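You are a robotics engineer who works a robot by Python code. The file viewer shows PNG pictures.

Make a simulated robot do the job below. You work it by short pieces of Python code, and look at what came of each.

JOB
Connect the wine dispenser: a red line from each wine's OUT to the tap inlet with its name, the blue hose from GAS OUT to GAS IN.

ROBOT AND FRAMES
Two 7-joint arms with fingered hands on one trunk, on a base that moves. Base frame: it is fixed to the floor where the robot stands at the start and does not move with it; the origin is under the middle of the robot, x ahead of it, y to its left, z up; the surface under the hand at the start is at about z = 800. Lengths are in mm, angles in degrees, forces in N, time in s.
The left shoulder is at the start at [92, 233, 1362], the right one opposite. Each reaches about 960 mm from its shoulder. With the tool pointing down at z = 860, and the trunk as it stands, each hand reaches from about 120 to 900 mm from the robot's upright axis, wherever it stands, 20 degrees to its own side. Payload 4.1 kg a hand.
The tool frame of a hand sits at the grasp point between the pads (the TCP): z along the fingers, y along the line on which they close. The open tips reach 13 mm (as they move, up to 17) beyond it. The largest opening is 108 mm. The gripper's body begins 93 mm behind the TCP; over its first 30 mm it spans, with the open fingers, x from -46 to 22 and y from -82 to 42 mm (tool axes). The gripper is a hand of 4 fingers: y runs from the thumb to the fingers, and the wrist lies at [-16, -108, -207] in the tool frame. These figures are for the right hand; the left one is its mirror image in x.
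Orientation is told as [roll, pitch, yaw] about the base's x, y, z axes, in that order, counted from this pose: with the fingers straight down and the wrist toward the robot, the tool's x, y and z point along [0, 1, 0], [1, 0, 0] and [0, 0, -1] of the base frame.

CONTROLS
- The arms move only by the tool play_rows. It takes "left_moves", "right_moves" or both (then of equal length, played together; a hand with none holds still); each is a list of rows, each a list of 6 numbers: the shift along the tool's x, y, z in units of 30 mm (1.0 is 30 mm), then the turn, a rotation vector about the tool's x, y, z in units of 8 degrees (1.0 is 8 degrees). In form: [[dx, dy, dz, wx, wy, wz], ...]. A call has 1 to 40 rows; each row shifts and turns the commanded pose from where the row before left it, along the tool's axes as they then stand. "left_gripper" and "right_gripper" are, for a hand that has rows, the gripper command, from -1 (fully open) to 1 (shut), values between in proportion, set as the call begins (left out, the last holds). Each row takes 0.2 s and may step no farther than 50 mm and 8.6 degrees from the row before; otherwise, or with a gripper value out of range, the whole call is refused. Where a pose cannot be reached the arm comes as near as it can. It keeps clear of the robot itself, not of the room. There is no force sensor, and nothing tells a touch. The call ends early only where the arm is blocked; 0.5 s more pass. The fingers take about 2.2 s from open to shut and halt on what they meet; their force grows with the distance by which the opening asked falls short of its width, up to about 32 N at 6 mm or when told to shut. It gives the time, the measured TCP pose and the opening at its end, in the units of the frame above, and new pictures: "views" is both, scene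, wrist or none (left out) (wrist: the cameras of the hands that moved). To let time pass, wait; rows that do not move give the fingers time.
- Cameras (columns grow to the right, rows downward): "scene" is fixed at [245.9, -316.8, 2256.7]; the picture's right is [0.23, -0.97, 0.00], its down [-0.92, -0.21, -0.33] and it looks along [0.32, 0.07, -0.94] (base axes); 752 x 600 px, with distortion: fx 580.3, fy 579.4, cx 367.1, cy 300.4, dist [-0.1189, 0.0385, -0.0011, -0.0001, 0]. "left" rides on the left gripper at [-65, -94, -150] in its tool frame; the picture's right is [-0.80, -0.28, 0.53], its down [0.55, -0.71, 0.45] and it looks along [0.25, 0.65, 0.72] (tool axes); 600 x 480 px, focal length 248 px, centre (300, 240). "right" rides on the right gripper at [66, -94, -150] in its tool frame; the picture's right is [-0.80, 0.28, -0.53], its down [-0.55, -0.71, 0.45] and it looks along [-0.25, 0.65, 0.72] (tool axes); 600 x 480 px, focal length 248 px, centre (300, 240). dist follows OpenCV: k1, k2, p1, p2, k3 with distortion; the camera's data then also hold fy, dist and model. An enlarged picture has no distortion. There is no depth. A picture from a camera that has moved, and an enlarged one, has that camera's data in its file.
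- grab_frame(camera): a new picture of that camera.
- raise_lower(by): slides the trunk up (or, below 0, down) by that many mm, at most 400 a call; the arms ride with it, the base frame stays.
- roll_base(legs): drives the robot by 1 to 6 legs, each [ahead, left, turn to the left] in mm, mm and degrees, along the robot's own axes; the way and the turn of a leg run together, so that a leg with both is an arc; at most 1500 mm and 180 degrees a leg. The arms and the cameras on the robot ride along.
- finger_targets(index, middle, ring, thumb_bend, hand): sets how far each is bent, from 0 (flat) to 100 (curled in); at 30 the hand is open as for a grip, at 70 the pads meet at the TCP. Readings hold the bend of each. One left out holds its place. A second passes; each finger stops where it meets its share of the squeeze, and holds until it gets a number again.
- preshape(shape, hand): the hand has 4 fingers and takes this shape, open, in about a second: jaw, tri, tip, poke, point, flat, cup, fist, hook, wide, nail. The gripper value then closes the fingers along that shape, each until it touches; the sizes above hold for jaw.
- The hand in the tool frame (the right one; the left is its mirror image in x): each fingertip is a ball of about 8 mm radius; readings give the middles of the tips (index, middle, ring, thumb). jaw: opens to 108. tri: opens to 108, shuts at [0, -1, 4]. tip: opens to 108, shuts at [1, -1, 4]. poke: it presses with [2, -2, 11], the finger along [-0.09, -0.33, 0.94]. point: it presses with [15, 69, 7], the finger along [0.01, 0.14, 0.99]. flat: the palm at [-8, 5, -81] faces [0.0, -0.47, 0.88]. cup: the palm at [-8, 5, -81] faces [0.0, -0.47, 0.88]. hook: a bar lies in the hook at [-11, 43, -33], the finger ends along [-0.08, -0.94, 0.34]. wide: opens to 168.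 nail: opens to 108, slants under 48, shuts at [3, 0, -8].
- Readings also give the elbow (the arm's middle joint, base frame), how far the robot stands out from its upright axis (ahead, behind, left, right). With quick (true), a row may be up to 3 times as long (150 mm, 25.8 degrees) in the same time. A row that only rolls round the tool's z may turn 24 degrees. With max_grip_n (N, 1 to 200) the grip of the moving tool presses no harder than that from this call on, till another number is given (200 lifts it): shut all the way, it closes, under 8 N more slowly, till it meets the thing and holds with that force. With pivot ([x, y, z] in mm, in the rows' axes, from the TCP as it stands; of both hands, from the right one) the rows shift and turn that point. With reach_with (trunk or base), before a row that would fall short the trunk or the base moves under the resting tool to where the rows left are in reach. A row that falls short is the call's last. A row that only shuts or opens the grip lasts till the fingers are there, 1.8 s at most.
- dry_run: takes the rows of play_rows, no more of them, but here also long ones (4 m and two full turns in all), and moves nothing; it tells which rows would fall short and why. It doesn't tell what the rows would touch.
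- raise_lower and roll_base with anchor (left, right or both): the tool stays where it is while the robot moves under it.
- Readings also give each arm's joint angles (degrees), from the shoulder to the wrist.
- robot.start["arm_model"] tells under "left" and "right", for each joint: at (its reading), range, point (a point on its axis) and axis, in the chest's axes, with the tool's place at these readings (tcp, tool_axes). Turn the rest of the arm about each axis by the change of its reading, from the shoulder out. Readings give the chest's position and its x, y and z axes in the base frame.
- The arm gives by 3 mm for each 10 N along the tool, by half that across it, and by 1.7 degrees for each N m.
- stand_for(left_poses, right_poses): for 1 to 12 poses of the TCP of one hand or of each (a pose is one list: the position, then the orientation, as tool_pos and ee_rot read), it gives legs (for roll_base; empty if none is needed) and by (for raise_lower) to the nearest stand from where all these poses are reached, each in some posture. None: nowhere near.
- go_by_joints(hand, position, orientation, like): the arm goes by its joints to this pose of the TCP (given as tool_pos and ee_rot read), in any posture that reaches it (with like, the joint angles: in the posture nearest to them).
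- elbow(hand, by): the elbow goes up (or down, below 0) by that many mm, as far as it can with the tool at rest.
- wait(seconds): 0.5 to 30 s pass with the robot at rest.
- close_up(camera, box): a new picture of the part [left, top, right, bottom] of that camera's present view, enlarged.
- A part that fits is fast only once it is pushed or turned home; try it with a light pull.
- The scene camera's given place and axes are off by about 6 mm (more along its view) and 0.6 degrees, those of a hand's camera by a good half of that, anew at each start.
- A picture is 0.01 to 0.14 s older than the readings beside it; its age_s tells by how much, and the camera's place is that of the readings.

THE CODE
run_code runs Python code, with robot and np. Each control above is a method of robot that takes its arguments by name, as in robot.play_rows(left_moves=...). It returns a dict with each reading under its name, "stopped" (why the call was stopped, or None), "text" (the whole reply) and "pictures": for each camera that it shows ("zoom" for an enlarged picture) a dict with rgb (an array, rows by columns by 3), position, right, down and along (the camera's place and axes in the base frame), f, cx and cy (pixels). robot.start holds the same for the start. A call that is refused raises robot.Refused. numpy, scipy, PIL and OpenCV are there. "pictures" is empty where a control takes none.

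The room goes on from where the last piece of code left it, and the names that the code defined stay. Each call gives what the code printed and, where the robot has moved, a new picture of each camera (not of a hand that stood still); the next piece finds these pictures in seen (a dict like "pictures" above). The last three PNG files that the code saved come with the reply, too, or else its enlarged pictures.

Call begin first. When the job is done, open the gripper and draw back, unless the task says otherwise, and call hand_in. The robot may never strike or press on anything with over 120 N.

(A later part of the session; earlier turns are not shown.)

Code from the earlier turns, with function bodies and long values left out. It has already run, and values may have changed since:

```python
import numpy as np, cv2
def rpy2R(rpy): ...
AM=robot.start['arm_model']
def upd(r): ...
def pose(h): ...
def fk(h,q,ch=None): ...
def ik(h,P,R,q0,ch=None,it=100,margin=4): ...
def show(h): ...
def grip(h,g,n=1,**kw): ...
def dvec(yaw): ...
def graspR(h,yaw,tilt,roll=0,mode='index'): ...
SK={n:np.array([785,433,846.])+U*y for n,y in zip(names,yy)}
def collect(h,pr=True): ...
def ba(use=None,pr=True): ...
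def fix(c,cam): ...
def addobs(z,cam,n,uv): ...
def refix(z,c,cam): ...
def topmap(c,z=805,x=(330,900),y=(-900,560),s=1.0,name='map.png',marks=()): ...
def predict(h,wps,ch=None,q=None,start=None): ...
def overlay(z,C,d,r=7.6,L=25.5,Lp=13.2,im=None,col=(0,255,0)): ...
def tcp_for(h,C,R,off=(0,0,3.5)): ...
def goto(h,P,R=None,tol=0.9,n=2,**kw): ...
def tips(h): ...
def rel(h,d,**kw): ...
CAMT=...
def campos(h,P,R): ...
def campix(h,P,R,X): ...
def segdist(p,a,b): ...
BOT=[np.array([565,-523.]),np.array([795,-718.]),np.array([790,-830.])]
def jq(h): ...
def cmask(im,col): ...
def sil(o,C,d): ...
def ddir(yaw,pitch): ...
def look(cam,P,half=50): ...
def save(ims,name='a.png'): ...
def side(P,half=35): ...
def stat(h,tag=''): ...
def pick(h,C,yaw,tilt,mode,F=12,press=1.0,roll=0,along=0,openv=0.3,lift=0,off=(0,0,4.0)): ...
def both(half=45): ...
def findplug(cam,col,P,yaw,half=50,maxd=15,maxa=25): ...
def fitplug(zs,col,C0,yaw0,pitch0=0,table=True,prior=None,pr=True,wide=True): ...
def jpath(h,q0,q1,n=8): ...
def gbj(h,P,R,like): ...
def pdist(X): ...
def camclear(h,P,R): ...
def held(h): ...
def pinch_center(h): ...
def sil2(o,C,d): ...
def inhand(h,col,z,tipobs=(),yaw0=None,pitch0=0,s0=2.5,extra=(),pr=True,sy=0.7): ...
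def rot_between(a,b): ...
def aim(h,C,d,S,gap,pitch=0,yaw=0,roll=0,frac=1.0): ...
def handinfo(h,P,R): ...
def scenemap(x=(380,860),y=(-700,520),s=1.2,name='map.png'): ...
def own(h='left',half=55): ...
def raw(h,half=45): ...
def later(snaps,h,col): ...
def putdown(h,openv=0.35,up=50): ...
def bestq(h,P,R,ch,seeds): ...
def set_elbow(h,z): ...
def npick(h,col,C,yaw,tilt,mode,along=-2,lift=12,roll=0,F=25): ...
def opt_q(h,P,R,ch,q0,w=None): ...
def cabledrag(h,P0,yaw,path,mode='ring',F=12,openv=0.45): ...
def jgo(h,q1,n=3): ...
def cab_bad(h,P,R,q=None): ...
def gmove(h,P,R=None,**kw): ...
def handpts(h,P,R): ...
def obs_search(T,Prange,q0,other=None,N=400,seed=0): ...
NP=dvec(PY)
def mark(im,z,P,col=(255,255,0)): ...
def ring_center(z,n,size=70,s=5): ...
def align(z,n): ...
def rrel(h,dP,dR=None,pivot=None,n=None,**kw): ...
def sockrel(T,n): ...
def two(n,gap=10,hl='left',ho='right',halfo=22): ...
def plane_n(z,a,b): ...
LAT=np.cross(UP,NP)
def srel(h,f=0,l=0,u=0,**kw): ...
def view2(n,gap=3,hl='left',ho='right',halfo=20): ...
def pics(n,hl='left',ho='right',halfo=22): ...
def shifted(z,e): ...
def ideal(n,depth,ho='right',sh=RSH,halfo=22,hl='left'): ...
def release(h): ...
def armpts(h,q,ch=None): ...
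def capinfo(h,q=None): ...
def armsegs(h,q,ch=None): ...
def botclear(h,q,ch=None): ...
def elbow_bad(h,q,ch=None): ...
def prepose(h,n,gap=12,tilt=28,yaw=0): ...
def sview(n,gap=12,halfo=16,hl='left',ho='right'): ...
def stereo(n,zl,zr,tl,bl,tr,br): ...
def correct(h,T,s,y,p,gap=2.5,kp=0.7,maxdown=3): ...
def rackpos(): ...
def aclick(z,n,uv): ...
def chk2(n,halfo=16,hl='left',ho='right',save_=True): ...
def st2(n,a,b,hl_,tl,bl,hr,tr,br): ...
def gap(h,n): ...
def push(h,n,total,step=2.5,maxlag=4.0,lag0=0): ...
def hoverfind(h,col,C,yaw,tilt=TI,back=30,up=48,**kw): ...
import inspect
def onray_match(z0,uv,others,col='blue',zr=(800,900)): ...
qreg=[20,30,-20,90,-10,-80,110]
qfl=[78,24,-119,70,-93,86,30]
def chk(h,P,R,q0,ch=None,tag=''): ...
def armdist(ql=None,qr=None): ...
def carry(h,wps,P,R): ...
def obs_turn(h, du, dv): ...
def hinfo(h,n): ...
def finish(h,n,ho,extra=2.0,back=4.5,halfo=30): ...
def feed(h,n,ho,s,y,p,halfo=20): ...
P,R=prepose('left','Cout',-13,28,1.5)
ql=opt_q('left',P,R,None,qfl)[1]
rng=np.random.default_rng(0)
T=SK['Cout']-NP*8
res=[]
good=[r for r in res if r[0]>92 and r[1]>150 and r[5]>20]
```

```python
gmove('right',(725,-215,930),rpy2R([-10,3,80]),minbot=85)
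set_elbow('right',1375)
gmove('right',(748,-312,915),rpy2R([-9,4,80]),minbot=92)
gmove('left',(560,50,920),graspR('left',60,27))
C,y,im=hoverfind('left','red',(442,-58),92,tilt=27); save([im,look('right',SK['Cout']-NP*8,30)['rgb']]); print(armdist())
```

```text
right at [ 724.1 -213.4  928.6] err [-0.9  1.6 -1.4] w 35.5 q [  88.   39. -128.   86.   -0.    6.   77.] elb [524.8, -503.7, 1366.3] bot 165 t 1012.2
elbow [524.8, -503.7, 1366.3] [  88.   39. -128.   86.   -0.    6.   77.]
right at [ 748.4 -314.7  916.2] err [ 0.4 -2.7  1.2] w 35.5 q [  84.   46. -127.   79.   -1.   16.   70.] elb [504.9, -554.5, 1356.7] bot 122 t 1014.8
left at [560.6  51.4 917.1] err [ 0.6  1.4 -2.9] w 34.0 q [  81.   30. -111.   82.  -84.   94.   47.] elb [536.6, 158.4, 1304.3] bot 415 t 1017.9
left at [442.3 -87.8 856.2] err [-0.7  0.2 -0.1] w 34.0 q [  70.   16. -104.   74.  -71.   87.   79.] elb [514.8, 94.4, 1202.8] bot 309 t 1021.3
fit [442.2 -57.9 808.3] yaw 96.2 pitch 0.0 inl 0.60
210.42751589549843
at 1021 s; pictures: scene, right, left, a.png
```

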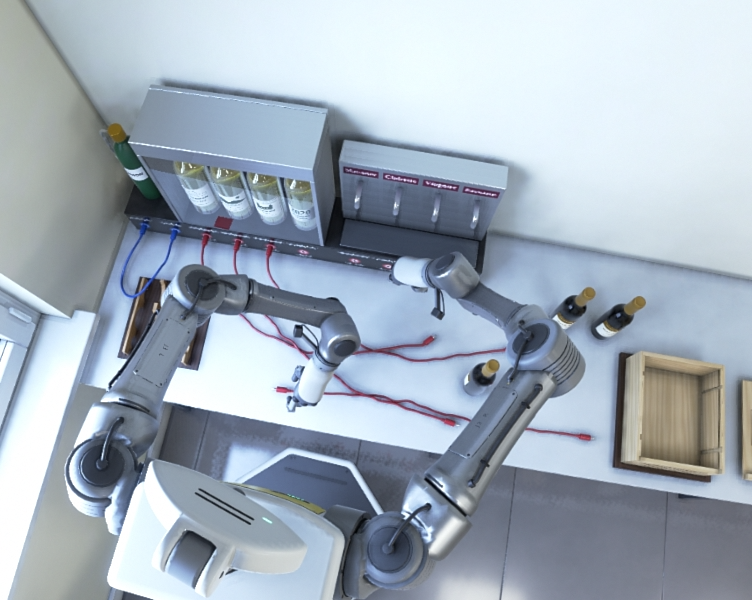

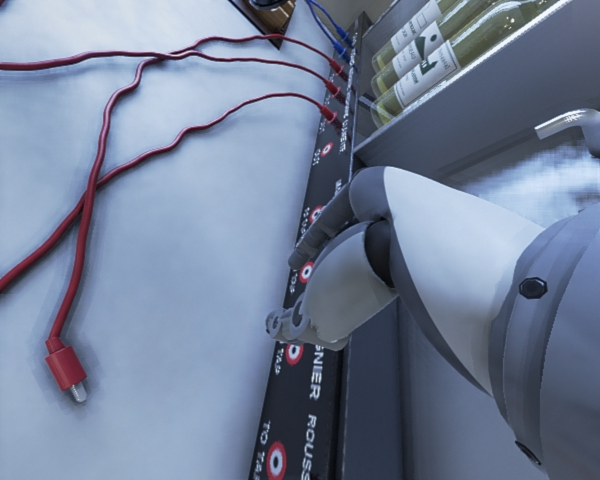

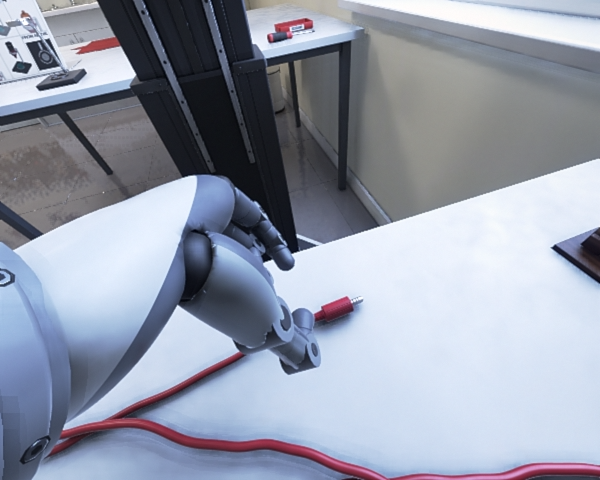

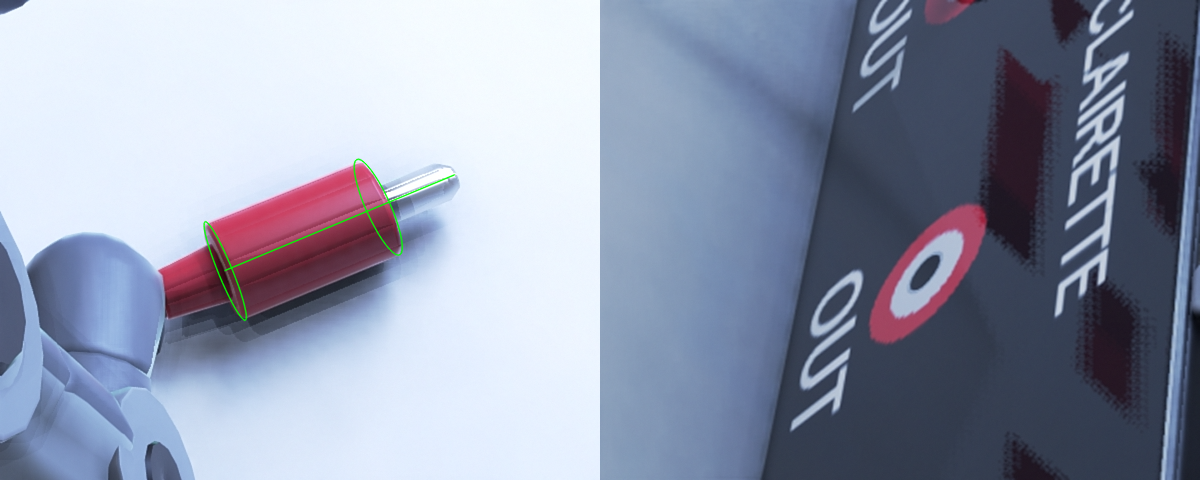

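```python
npick('left','red',C,y,29,'index',along=-4)
snaps=[raw('left')]
for p_,r_ in [((440,20,850),graspR('left',92,30)),((440,130,885),graspR('left',90,30)),((450,250,910),graspR('left',88,30))]:
    gmove('left',p_,r_,seg=120,step=25); snaps.append(raw('left')); print('held',round(held('left'),1)); assert held('left')>21.5
z=scenemap(x=(360,860),y=(-880,350),s=1.2)
```

```text
left at [442.9 -58.3 835.6] err [ 0.6  0.4 -0.5] w 34.0 q [  67.   19. -106.   73.  -71.   86.   79.] elb [512.8, 116.0, 1194.4] bot 334 t 1022.1
left at [442.5 -60.3 807.3] err [ 0.2 -1.6  0.2] ang 0.2 w 34.0 q [  65.   17. -107.   68.  -72.   86.   77.] elb [503.4, 104.9, 1174.9] t 1024.3
closed t 1027.6 pos [443.9 -61.7 799.9] w 11.8 idx [-2.9 12.5 -8.2] mid [  8.6  -3.3 -62.3] thb [ -2.3 -14.7  -8.6] bend [72.0, 100.0, 100.0, 30.0]
held 27.3
left at [438.1  21.5 851.2] err [-1.9  1.5  1.2] w 9.7 q [  69.   29. -108.   84.  -75.   86.   77.] elb [512.6, 177.0, 1219.4] bot 403 t 1030.8
held 26.2
left at [441.3 130.7 883.3] err [ 1.3  0.7 -1.7] w 9.7 q [  71.   44. -111.   94.  -79.   86.   71.] elb [491.3, 262.7, 1268.2] bot 514 t 1032.3
held 25.9
left at [451.1 247.8 910.3] err [ 1.1 -2.2  0.3] w 9.0 q [  72.   58. -114.   96.  -84.   86.   58.] elb [454.7, 338.7, 1323.0] bot 627 t 1035.4
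held 25.5
at 1035 s; pictures: scene, left, map.png
```

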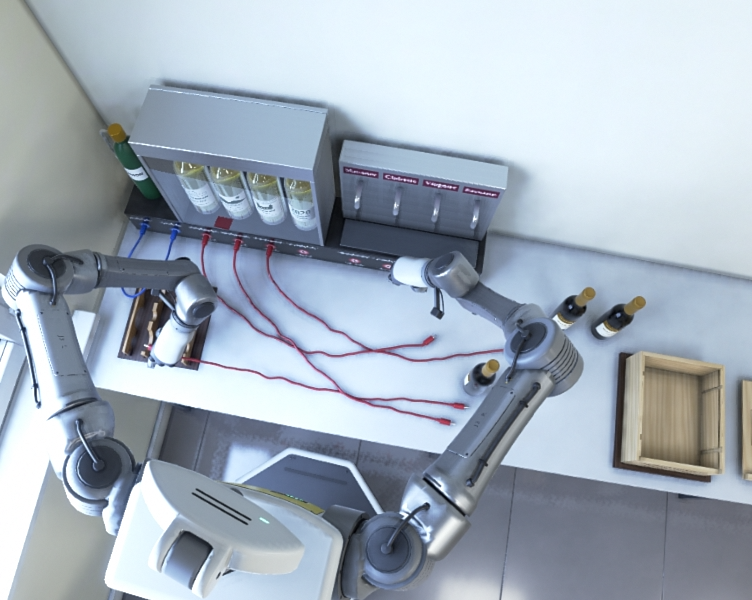

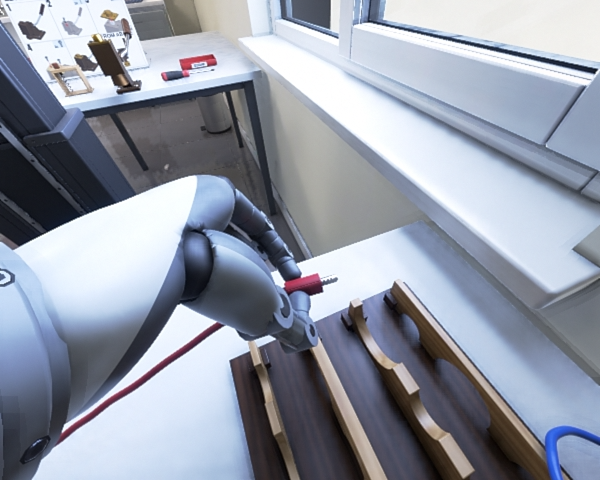

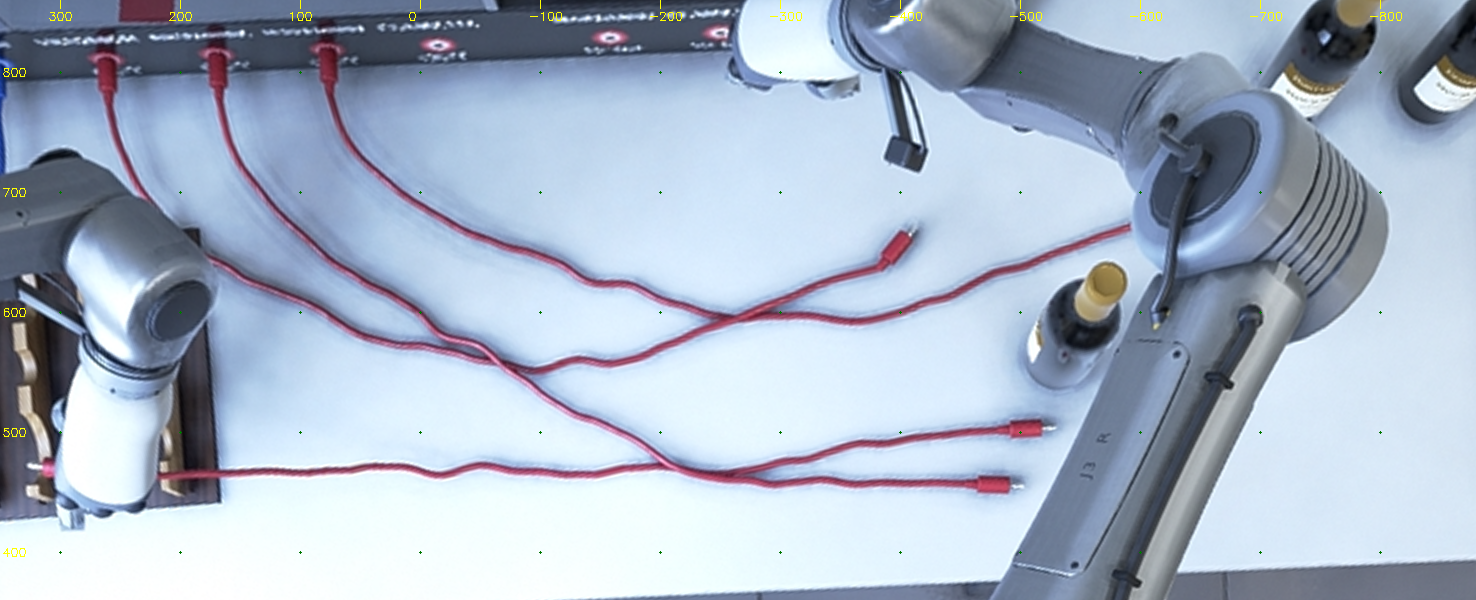

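```python
P,R=prepose('left','Cout',14,28,1.5)
wps=[((550,170,935),graspR('left',62,31)),((660,50,915),graspR('left',22,30)),(P+[-12,0,10],R)]
carry('left',wps,P,R)
a,b=chk2('Cout',halfo=19)
A=[];_=later(snaps[-3:],'left','red'); hinfo('left','Cout')
```

```text
left at [548.7 170.  934.9] err [-1.3  0.  -0.1] w 9.1 q [  80.   44. -113.   92.  -91.   94.   47.] elb [506.2, 247.8, 1330.2] bot 524 t 1038.5
held 25.5
left at [660.  50. 914.] err [ 0.  0. -1.] w 7.7 q [  85.   27. -115.   84. -108.   90.   23.] elb [542.5, 137.7, 1326.3] bot 418 t 1040.8
held 23.2
left at [755.7 -22.6 845.1] err [-1.2  0.5  0.1] w 8.3 q [  80.   15. -116.   59. -116.   77.   -2.] elb [534.3, 68.2, 1265.9] bot 371 t 1043.1
held 22.5
left at [769.9 -22.1 832.9] err [ 1.   1.  -2.1] ang 0.5 w 8.6 q [  79.   13. -115.   54. -116.   75.   -4.] elb [532.8, 59.2, 1252.8] t 1045.7
held 25.5 t 1038.5 inhand cost 3.3 yaw 60.1 pitch 4.6 C_tool [-7.6 -2.1 -5.3] reltilt 26.3 relyaw -1.9 pinch s -5.4 tip [565.2 194.8 945.4]
held 23.2 t 1040.8 inhand cost 4.9 yaw 23.7 pitch 1.9 C_tool [-6.6 -0.9 -2. ] reltilt 28.1 relyaw 2.0 pinch s -6.9 tip [688.5  61.4 920. ]
held 22.5 t 1043.1 inhand cost 7.0 yaw 5.3 pitch -3.1 C_tool [-5.9 -1.4 -1.3] reltilt 30.8 relyaw 3.9 pinch s -5.9 tip [786.2 -21.5 847.5]
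gap 38.6 cam 54.4 tilt 28.3 yaw -1.2 cap 42 held 24.6
at 1046 s; pictures: scene, left, a.png
```

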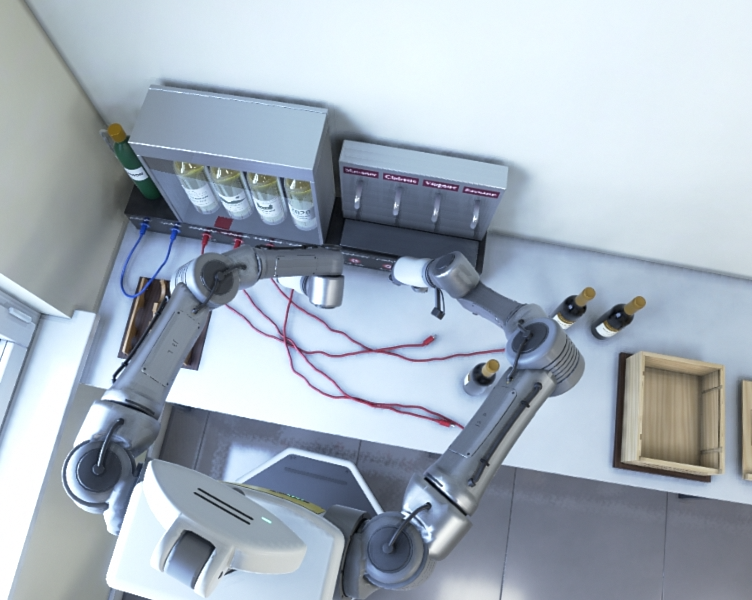

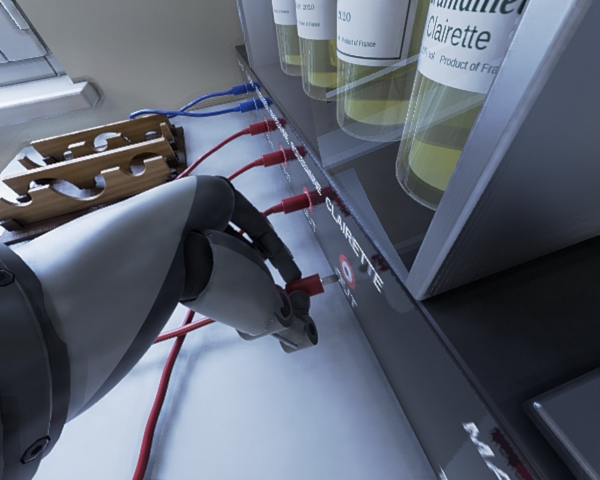

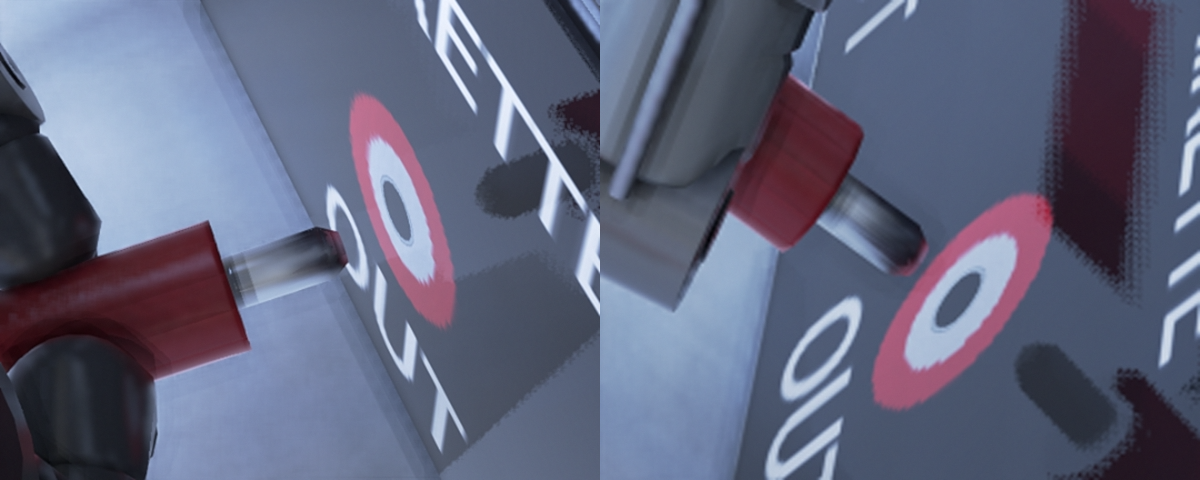

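```python
T,s,y,p=st2('Cout',a,b,(397,209),(342,249),(0,353),(358,300),(313,260),(113,120))
correct('left',T,s,0,1.0,gap=2.5)
a,b=chk2('Cout',halfo=19); hinfo('left','Cout')
```

```text
tip gap,left,up [ 8.7 -4.   2.6] [0.2, 0.2] yaw -9.0 pitch 12.4
gap 32.1 cam 45.2 tilt 27.4 yaw -1.1 cap 33 held 24.6
at 1046 s; pictures: scene, left, a.png
```

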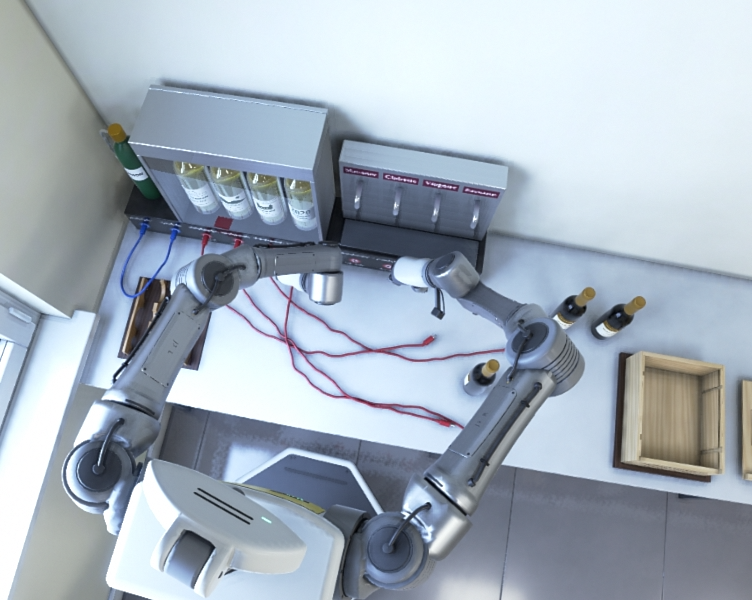

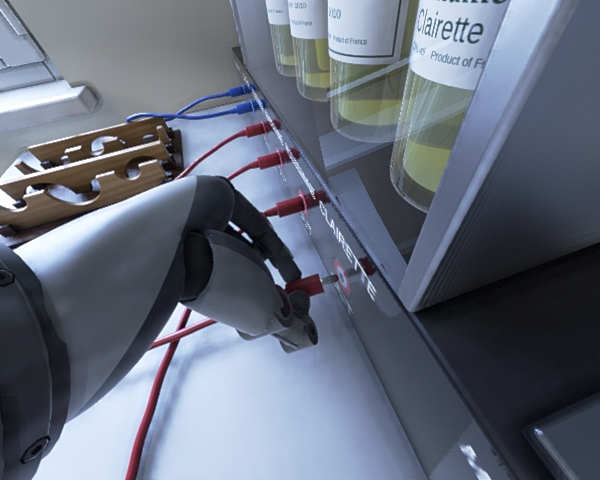

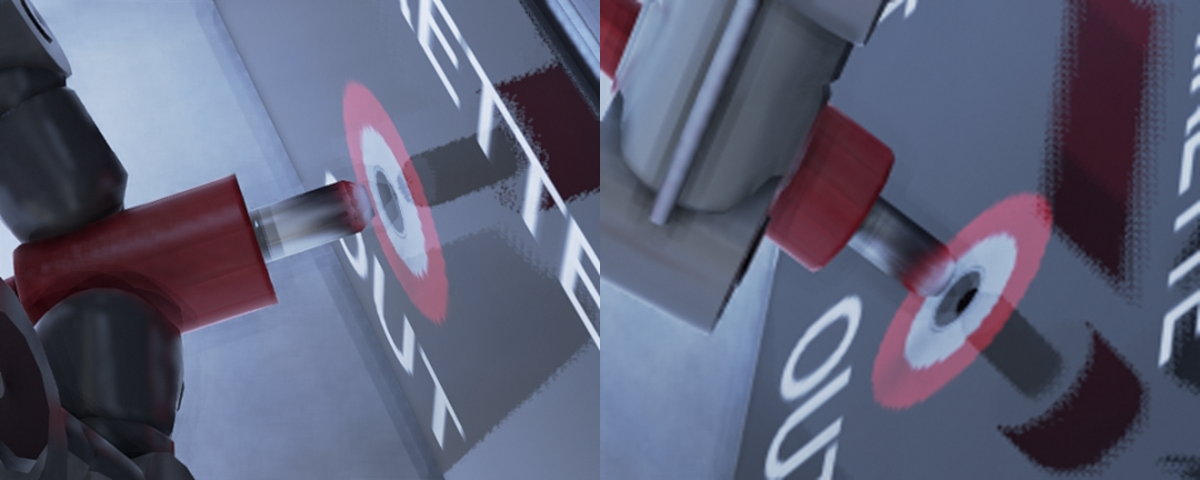

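```python
T,s,y,p=st2('Cout',a,b,(389,201),(371,203),(0,316),(358,299),(342,282),(10,45))
feed('left','Cout','right',s,y,p)
```

```text
tip gap,left,up [ 2.1  0.8 -0.3] [0.3, 0.3] yaw -9.4 pitch 12.1
gap 26.5 cam 40.3 tilt 27.6 yaw -1.2 cap 28 held 24.6
at 1048 s; pictures: scene, left, a.png
```

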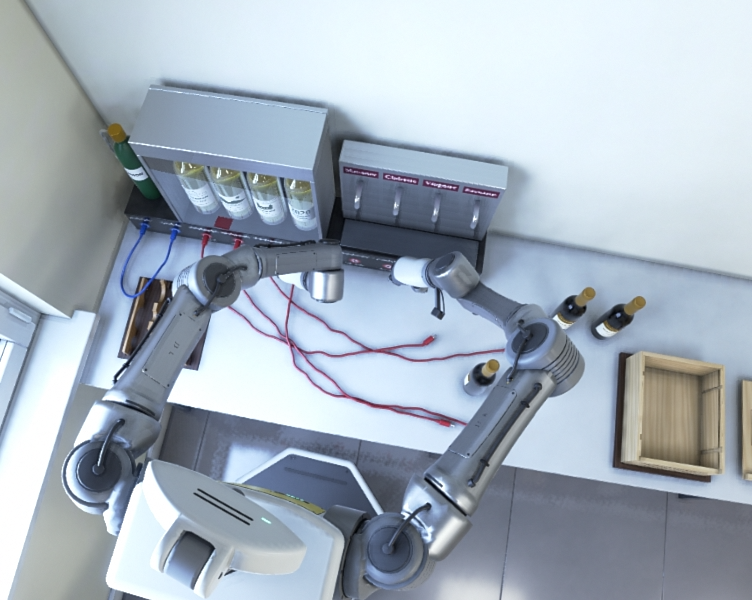

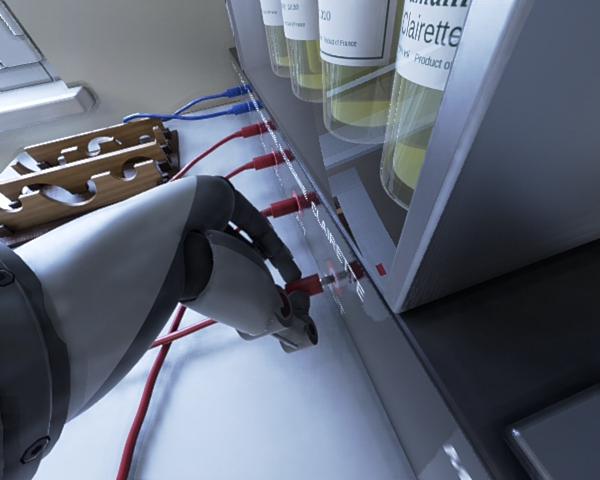

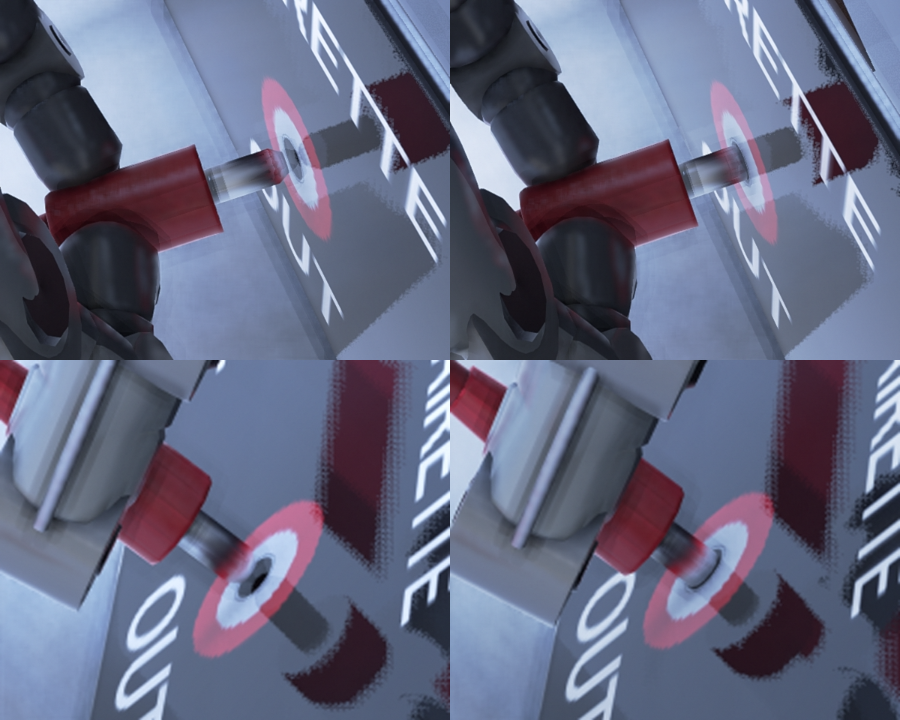

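```python
srel('left',0.5,-2.5,4.0); hinfo('left','Cout'); A=[pics('Cout',halfo=20)]
lag=push('left','Cout',14,step=2.5,maxlag=4.8)
A.append(pics('Cout',halfo=20)); hinfo('left','Cout')
save(A)
```

```text
gap 26.4 cam 39.8 tilt 27.5 yaw -1.1 cap 27 held 23.3
push (gap,lag) [(24.0, 0.1), (22.9, 1.4), (19.3, 0.4), (17.3, 0.9), (16.8, 2.9), (16.6, 4.2)] held 23.7
gap 16.6 cam 29.9 tilt 27.4 yaw -1.2 cap 17 held 23.7
at 1052 s; pictures: scene, left, a.png
```

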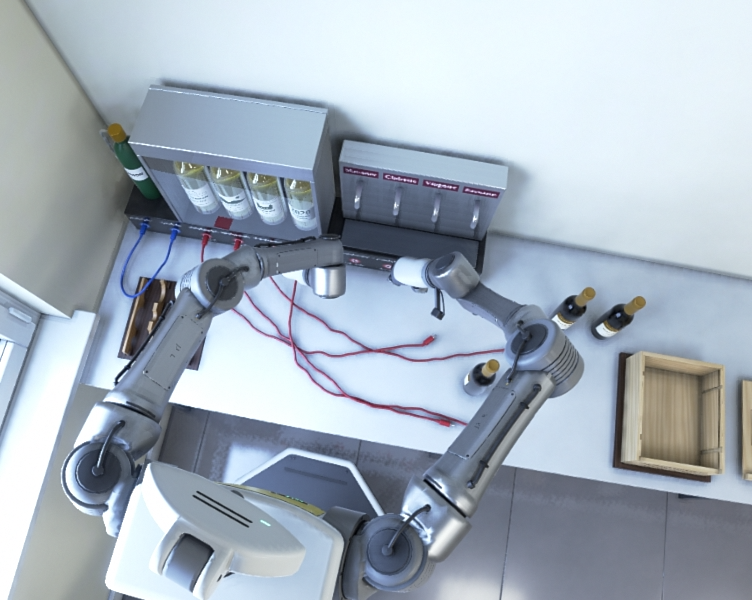

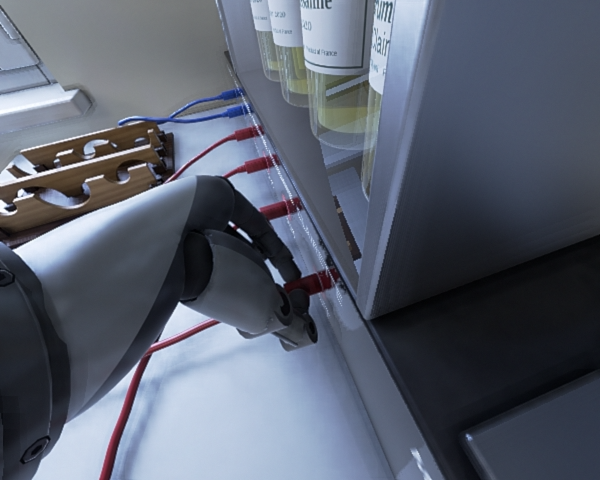

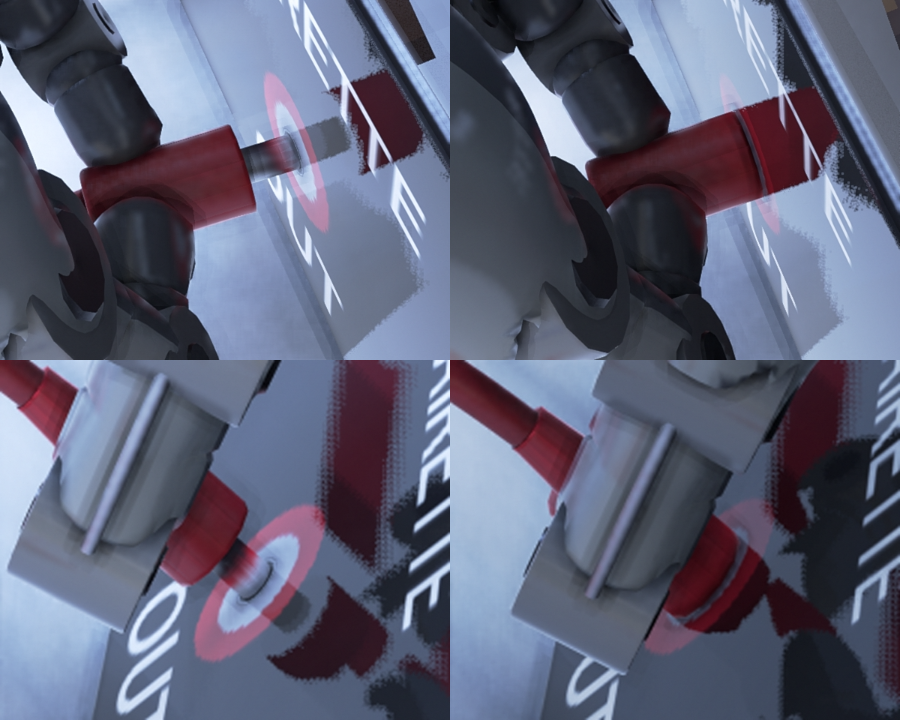

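```python
finish('left','Cout','right',extra=1.5,back=5)
gmove('left',(640,60,960),graspR('left',45,27))
gmove('right',(700,-290,1010),rpy2R([-5,0,75]),minbot=92)
gmove('left',(590,150,1000),graspR('left',70,26))
gmove('right',(680,-200,1150),rpy2R([0,-5,70]),minbot=92)
z=scenemap(x=(360,860),y=(-800,300),s=1.3)
```

```text
gap 16.3 cam 30.0 tilt 27.6 yaw -1.1 cap 17 held 23.7
16.93053411067049
left at [640.6  59.9 960.2] err [ 0.6 -0.1  0.2] w 34.9 q [  84.   30. -108.   78.  -93.   98.   29.] elb [539.1, 154.4, 1337.7] bot 427 t 1062.3
right at [ 699.9 -291.  1010.1] err [-0.1 -1.   0.1] w 35.5 q [  94.   54. -130.   98.    0.   11.   79.] elb [482.6, -580.3, 1435.6] bot 162 t 1064.2
left at [589.8 150.4 998.6] err [-0.2  0.4 -1.4] w 34.9 q [  83.   46. -106.   85.  -83.  100.   41.] elb [507.3, 252.5, 1363.6] bot 544 t 1066.7
right at [ 679.2 -200.6 1150.9] err [-0.8 -0.6  0.9] w 35.5 q [ 112.   53. -132.  107.    8.   11.   93.] elb [467.7, -544.7, 1536.6] bot 296 t 1070.2
at 1070 s; pictures: scene, right, left, a.png, map.png
```

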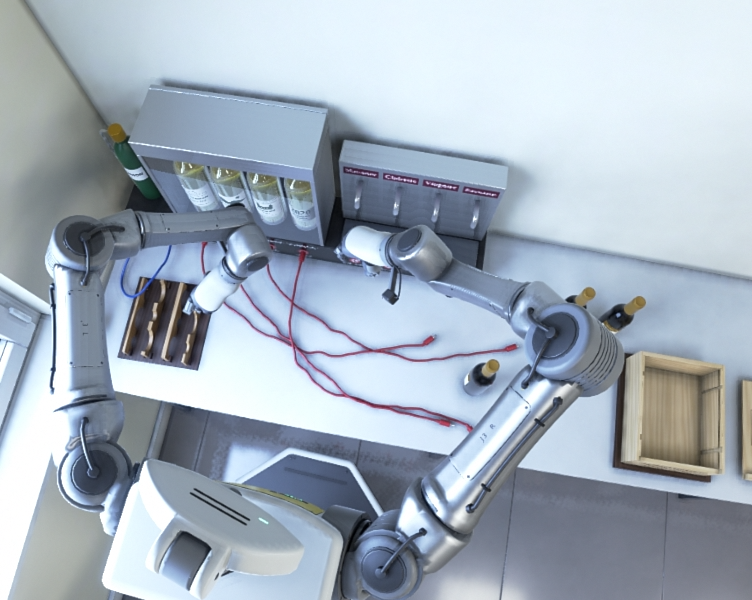

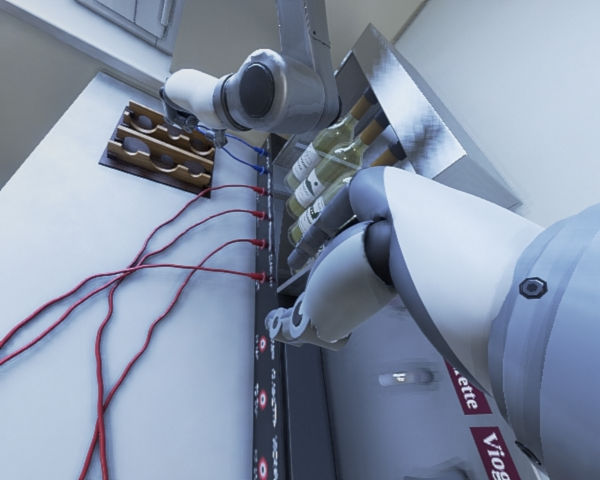

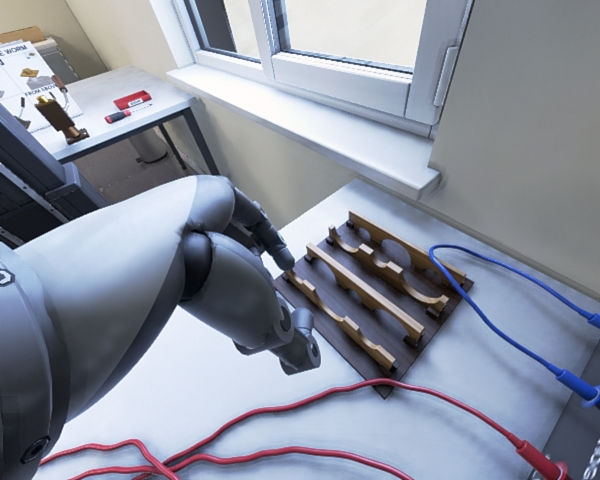

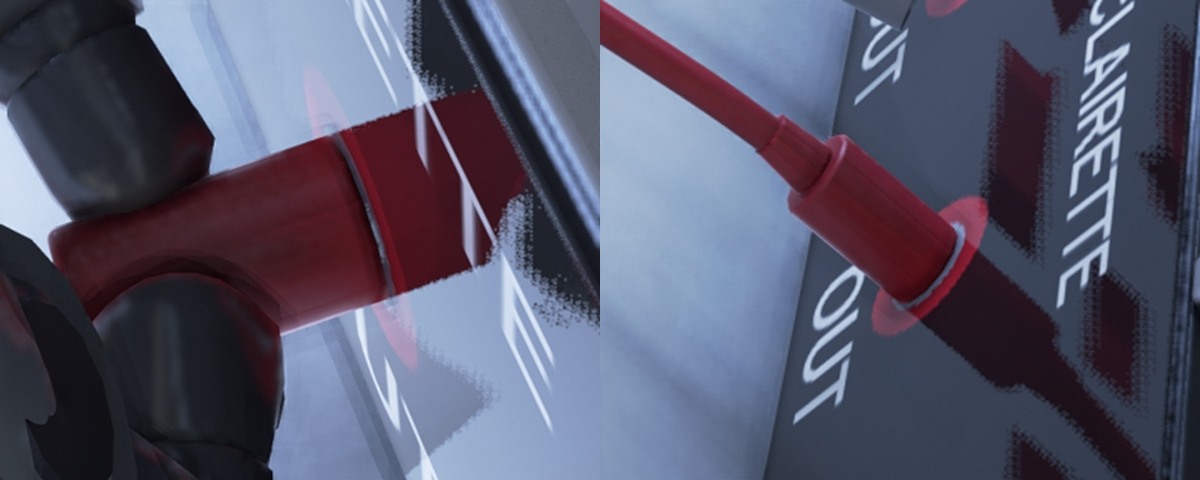

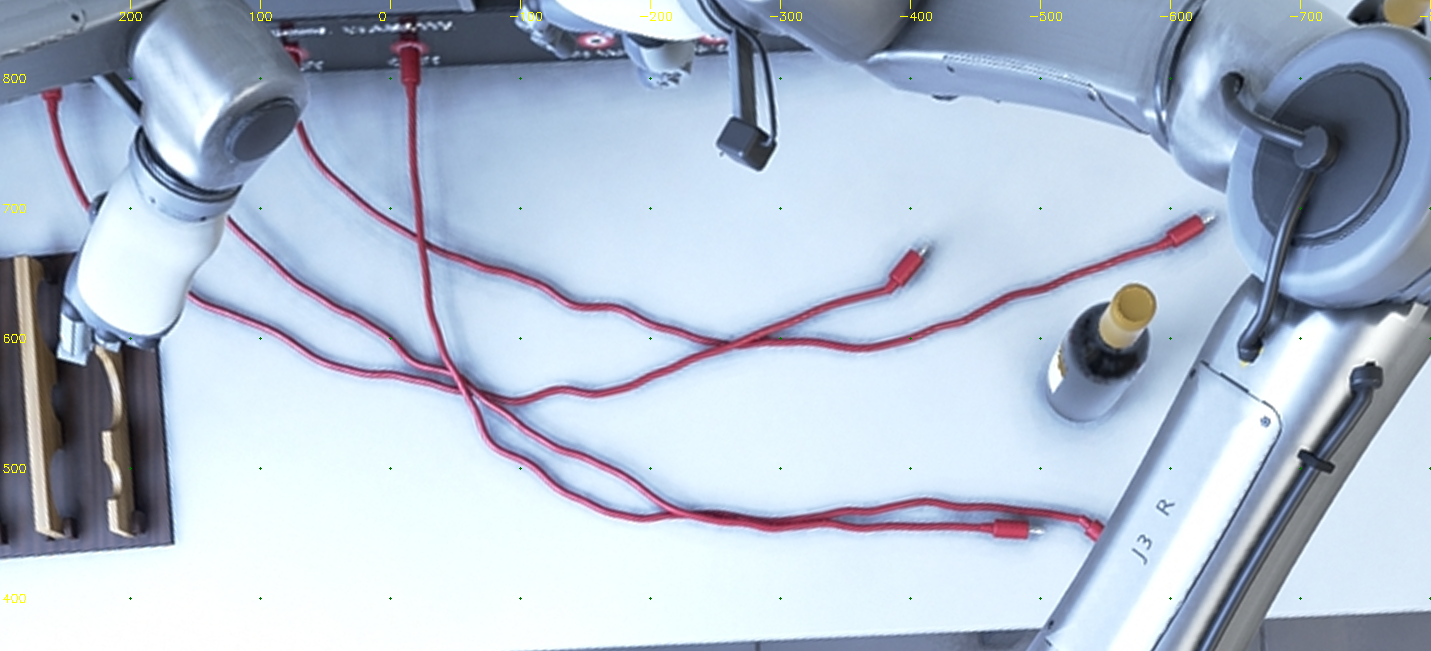

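```python
def best_q(h,P,R,q0,ch=None,w=1.0):
    # walk the self-motion, score by joint margin and bottle clearance
    rg=np.array(AM[h]['range']);P=np.array(P,float);q,e=ik(h,P,R,np.array(q0,float),ch,it=80,margin=3)
    if e>3e-3: return None
    mg=lambda q:np.minimum(q-rg[:,0],rg[:,1]-q).min()
    out=[q]
    for sg in(1,-1):
        qq=q.copy();prev=None
        for k in range(20):
            p,r,pts,axs=fk(h,qq,ch);J=np.vstack([np.cross(axs,p-pts).T/300,axs.T]);n=np.linalg.svd(J)[2][-1]
            n=n*sg*np.sign(n[2]) if prev is None else n*np.sign(n@prev);prev=n
            qq,e=ik(h,P,R,qq+n*8,ch,it=10,margin=3)
            if e>3e-3 or mg(qq)<3.2 and k>2: break
            out.append(qq)
    sc=[min(mg(q),20)*3+min(botclear(h,q,ch),160)*w for q in out]; q=out[int(np.argmax(sc))]; pts=fk(h,q,ch)[2]
    return q,'mg %.0f bot %.0f q %s elb %s wr %s'%(mg(q),botclear(h,q,ch),q.round(),pts[3].round(),pts[5].round())
ends={'V':((655,-398),-42),'R':((684,-612),-62),'M':((452,-477),-91),'C':((450,-550),-125),'M2':((470,-330),-90),'R2':((640,-400),-75)}
for k,(P,yw) in ends.items():
    for h,q0,t in(('right',qfl,'flip'),('right',qreg,'reg'),('left',qreg,'reg')):
        o=best_q(h,np.r_[P,802],graspR(h,yw,28),q0); print(k,h,t,o[1] if o else None)
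for n in ['Mtap','Ctap','Vtap','Rtap']:
    for q0,t in((qfl,'flip'),(qreg,'reg')):
        o=best_q('right',*prepose('right',n,-11,28,3),q0); print(n,t,o[1] if o else None, capinfo('right',o[0]) if o else '')
```

```text
V right flip mg 22 bot 122 q [  64.   24.  -99.   56. -115.   93.   17.] elb [ 504. -447. 1199.] wr [ 645. -243.  977.]
V right reg mg 11 bot 122 q [  24.  -12.   -4.   57.  -48. -102.  157.] elb [ 317. -292. 1016.] wr [ 645. -243.  977.]
V left reg None
R right flip mg 23 bot 101 q [  66.   31. -124.   31.  -82.   78.    1.] elb [ 499. -495. 1216.] wr [ 727. -463.  977.]
R right reg mg 14 bot 101 q [ 49.  -4.  68.  31. -90. -80. 158.] elb [ 441. -345. 1098.] wr [ 727. -463.  977.]
R left reg None
M right flip mg 21 bot 32 q [  69.   39. -126.   78.  -72.   72.   56.] elb [ 496. -537. 1255.] wr [ 562. -367.  977.]
M right reg None
M left reg mg 12 bot 90 q [  41.  -11. -102.   70.   -6.  -64.  132.] elb [ 362.  -36. 1055.] wr [ 346. -364.  977.]
C right flip mg 37 bot -30 q [  55.   54. -108.   67.  -64.   78.   57.] elb [ 422. -633. 1233.] wr [ 603. -521.  977.]
C right reg None
C left reg mg 6 bot 84 q [  51.  -17. -103.   55.   12.  -30.  103.] elb [ 386.  -83. 1099.] wr [ 425. -397.  977.]
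M2 right flip mg 17 bot 156 q [  75.   20. -130.   70.  -58.   72.   59.] elb [ 527. -408. 1246.] wr [ 578. -219.  977.]
M2 right reg None
M2 left reg mg 27 bot 183 q [ 10.   4. -72.  91. -24. -59.  94.] elb [219.  85. 971.] wr [ 362. -219.  977.]
R2 right flip mg 22 bot 112 q [  70.   16. -125.   34.  -69.   88.   25.] elb [ 514. -392. 1208.] wr [ 716. -264.  977.]
R2 right reg None
R2 left reg mg 18 bot 83 q [  56.   -5. -103.   60.    8.  -57.  144.] elb [ 438.  -19. 1116.] wr [ 507. -320.  977.]
Mtap flip mg 19 bot 304 q [  69.   -4.  -86.   23. -142.   77.  -26.] elb [ 485. -254. 1196.] wr [ 683.  -59. 1010.] (array([ 757.4,  -93.1, 1080.7]), np.float64(20.91873718408062))
Mtap reg mg 14 bot 297 q [ 51.  -9. -59.  32.  -1. -85. 157.] elb [ 425. -254. 1111.] wr [ 683.  -60. 1010.] (array([605.9, -29.3, 940.8]), np.float64(170.68216197282365))
Ctap flip mg 26 bot 275 q [  78.    7. -121.   40. -110.   67.  -14.] elb [ 523. -315. 1247.] wr [ 687. -149. 1010.] (array([ 772.4, -166.6, 1073.6]), np.float64(14.50084290951797))
Ctap reg mg 20 bot 247 q [ 40.  -3. -40.  47. -20. -85. 144.] elb [ 401. -317. 1065.] wr [ 687. -149. 1010.] (array([ 624.4, -102.5,  935.5]), np.float64(150.0419674515278))
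Vtap flip mg 24 bot 231 q [  79.   17. -123.   49. -113.   63.  -12.] elb [ 535. -380. 1267.] wr [ 691. -239. 1010.] (array([ 778.5, -252.3, 1071.5]), np.float64(13.367871474621541))
Vtap reg mg 27 bot 193 q [ 34.   4. -32.  55. -24. -82. 136.] elb [ 383. -369. 1043.] wr [ 691. -239. 1010.] (array([ 640. , -182.1,  933.8]), np.float64(134.97428879398151))
Rtap flip mg 22 bot 191 q [  78.   26. -125.   53. -116.   57.  -12.] elb [ 533. -439. 1279.] wr [ 694. -329. 1010.] (array([ 782. , -343.1, 1071.9]), np.float64(13.599366589408135))
Rtap reg mg 29 bot 161 q [ 30.   6. -18.  57. -30. -75. 126.] elb [ 366. -392. 1032.] wr [ 695. -329. 1010.] (array([ 660.2, -260.9,  933.9]), np.float64(115.48429083565208))
at 1070 s; pictures: none, as the robot has not moved
```

```python
qL=best_q('left',(660,120,1020),rpy2R([5,-3,-75]),[90,54,-123,106,-3,1,82]); print(qL[1])
qL,e=ik('left',np.array([660,120,1020.]),rpy2R([5,-3,-75]),np.array([90,54,-123,106,-3,1,82.])); print(qL.round(),e)
jpath('left',jq('left'),qL,n=7)
qR,e=ik('right',np.array([620,-330,1000.]),graspR('right',-45,28),np.array([92,30,-122,80,-85,88,30.])); print(qR.round(),e)
jpath('right',jq('right'),qR,n=9)
print([round(armdist(qL,jq('right')+(qR-jq('right'))*t)) for t in np.linspace(0,1,7)],[round(armdist(jq('left')+(qL-jq('left'))*t,jq('right'))) for t in np.linspace(0,1,7)])
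print([round(capinfo('right',jq('right')+(qR-jq('right'))*t)[1]) for t in np.linspace(0,1,7)],[round(capinfo('left',jq('left')+(qL-jq('left'))*t)[1]) for t in np.linspace(0,1,7)])
```

```text
mg 21 bot 622 q [  87.   72. -126.  100.   -7.   21.   72.] elb [ 403.  382. 1426.] wr [ 627.  234. 1222.]
[  87.   72. -126.  100.   -7.   21.   72.] 9.079893618214178e-05
  tcp [ 585.  154. 1001.] elb [ 508.  258. 1362.] wr [ 649.   18. 1181.] cam [ 670.  115. 1165.] 544
  tcp [563. 130. 988.] elb [ 495.  281. 1374.] wr [ 648.   50. 1191.] cam [ 645.  145. 1157.] 576
  tcp [554. 103. 986.] elb [ 480.  304. 1386.] wr [ 647.   83. 1200.] cam [ 618.  166. 1152.] 594
  tcp [563.  80. 993.] elb [ 464.  325. 1397.] wr [ 645.  118. 1208.] cam [ 592.  180. 1150.] 572
  tcp [ 588.   70. 1003.] elb [ 445.  345. 1407.] wr [ 642.  155. 1215.] cam [ 572.  187. 1151.] 564
  tcp [ 624.   83. 1014.] elb [ 425.  364. 1417.] wr [ 637.  194. 1219.] cam [ 561.  191. 1154.] 580
  tcp [ 660.  120. 1020.] elb [ 403.  382. 1426.] wr [ 627.  234. 1222.] cam [ 559.  198. 1159.] 622
[  95.   27. -119.   83.  -81.   92.   32.] 0.0001363417666878473
  tcp [ 674. -198. 1153.] elb [ 469. -542. 1536.] wr [ 645. -321. 1350.] cam [ 575. -275. 1294.] 296
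  tcp [ 642. -186. 1128.] elb [ 483. -526. 1523.] wr [ 645. -298. 1334.] cam [ 567. -285. 1271.] 298
  tcp [ 612. -188. 1100.] elb [ 497. -509. 1509.] wr [ 643. -276. 1315.] cam [ 569. -297. 1249.] 293
  tcp [ 589. -203. 1072.] elb [ 509. -493. 1493.] wr [ 639. -256. 1294.] cam [ 581. -307. 1230.] 273
  tcp [ 576. -226. 1046.] elb [ 519. -476. 1476.] wr [ 635. -238. 1272.] cam [ 599. -311. 1213.] 261
  tcp [ 573. -254. 1024.] elb [ 528. -459. 1458.] wr [ 630. -220. 1249.] cam [ 621. -308. 1199.] 249
  tcp [ 581. -283. 1009.] elb [ 536. -442. 1439.] wr [ 626. -204. 1225.] cam [ 643. -297. 1187.] 217
  tcp [ 598. -310. 1001.] elb [ 541. -425. 1420.] wr [ 622. -189. 1200.] cam [ 662. -278. 1175.] 191
  tcp [ 620. -330. 1000.] elb [ 545. -408. 1400.] wr [ 618. -175. 1175.] cam [ 678. -255. 1163.] 176
[345, 322, 329, 357, 379, 364, 333] [214, 246, 279, 303, 310, 317, 345]
[157, 129, 106, 90, 80, 78, 80] [44, 50, 62, 81, 105, 136, 172]
at 1070 s; pictures: none, as the robot has not moved
```

```python
jgo('left',qL,4)
jgo('right',qR,4)
upd(robot.preshape(shape='nail',hand='right')); grip('right',0.35,n=7)
upd(robot.preshape(shape='tip',hand='left')); grip('left',0.4,n=7)
C,y,im=hoverfind('right','red',(655,-398),-42,tilt=28); save([im]); stat('right')
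```

```text
[  82.   54. -109.   90.  -66.   81.   50.] [556.7 116.8 985. ] [480.6, 296.2, 1377.3] None
[  86.   60. -117.   93.  -45.   60.   57.] [562.9  81.5 991.6] [460.4, 324.7, 1399.7] None
[  86.   66. -120.   96.  -27.   41.   66.] [ 605.7   72.  1006.5] [430.8, 355.7, 1407.0] None
[  86.   73. -124.   99.  -10.   22.   74.] [ 661.   119.5 1016.6] [400.3, 383.5, 1421.7] None
[ 108.   47. -129.  102.  -15.   31.   79.] [ 614.8 -188.8 1098.4] [494.6, -508.0, 1510.9] None
[ 104.   41. -125.   96.  -38.   52.   64.] [ 577.5 -230.1 1046.3] [514.8, -484.1, 1475.2] None
[  99.   34. -121.   89.  -60.   72.   48.] [ 584.3 -283.9 1009.6] [534.8, -446.7, 1439.3] None
[  95.   27. -119.   84.  -81.   92.   33.] [ 620.9 -328.8 1001.9] [545.7, -413.0, 1401.9] None
right at [ 632.8 -377.5  855.4] err [ 0.1  0.4 -0.9] w 34.8 q [  81.   22. -124.   69.  -90.   82.   28.] elb [538.3, -411.1, 1295.5] bot 131 t 1090.7
fit [ 653.4 -394.1  808.3] yaw -40.0 pitch 0.0 inl 0.50
 t 1090.7 pos [ 632.8 -377.5  855.4] w 34.8 idx [ 1.4 25.2 -8.1] mid [ -9.   -2.9 -50.4] thb [ -0.3 -25.7  -9. ] bend [65.0, 93.0, 95.0, 29.0]
at 1091 s; pictures: scene, right, left, a.png
```

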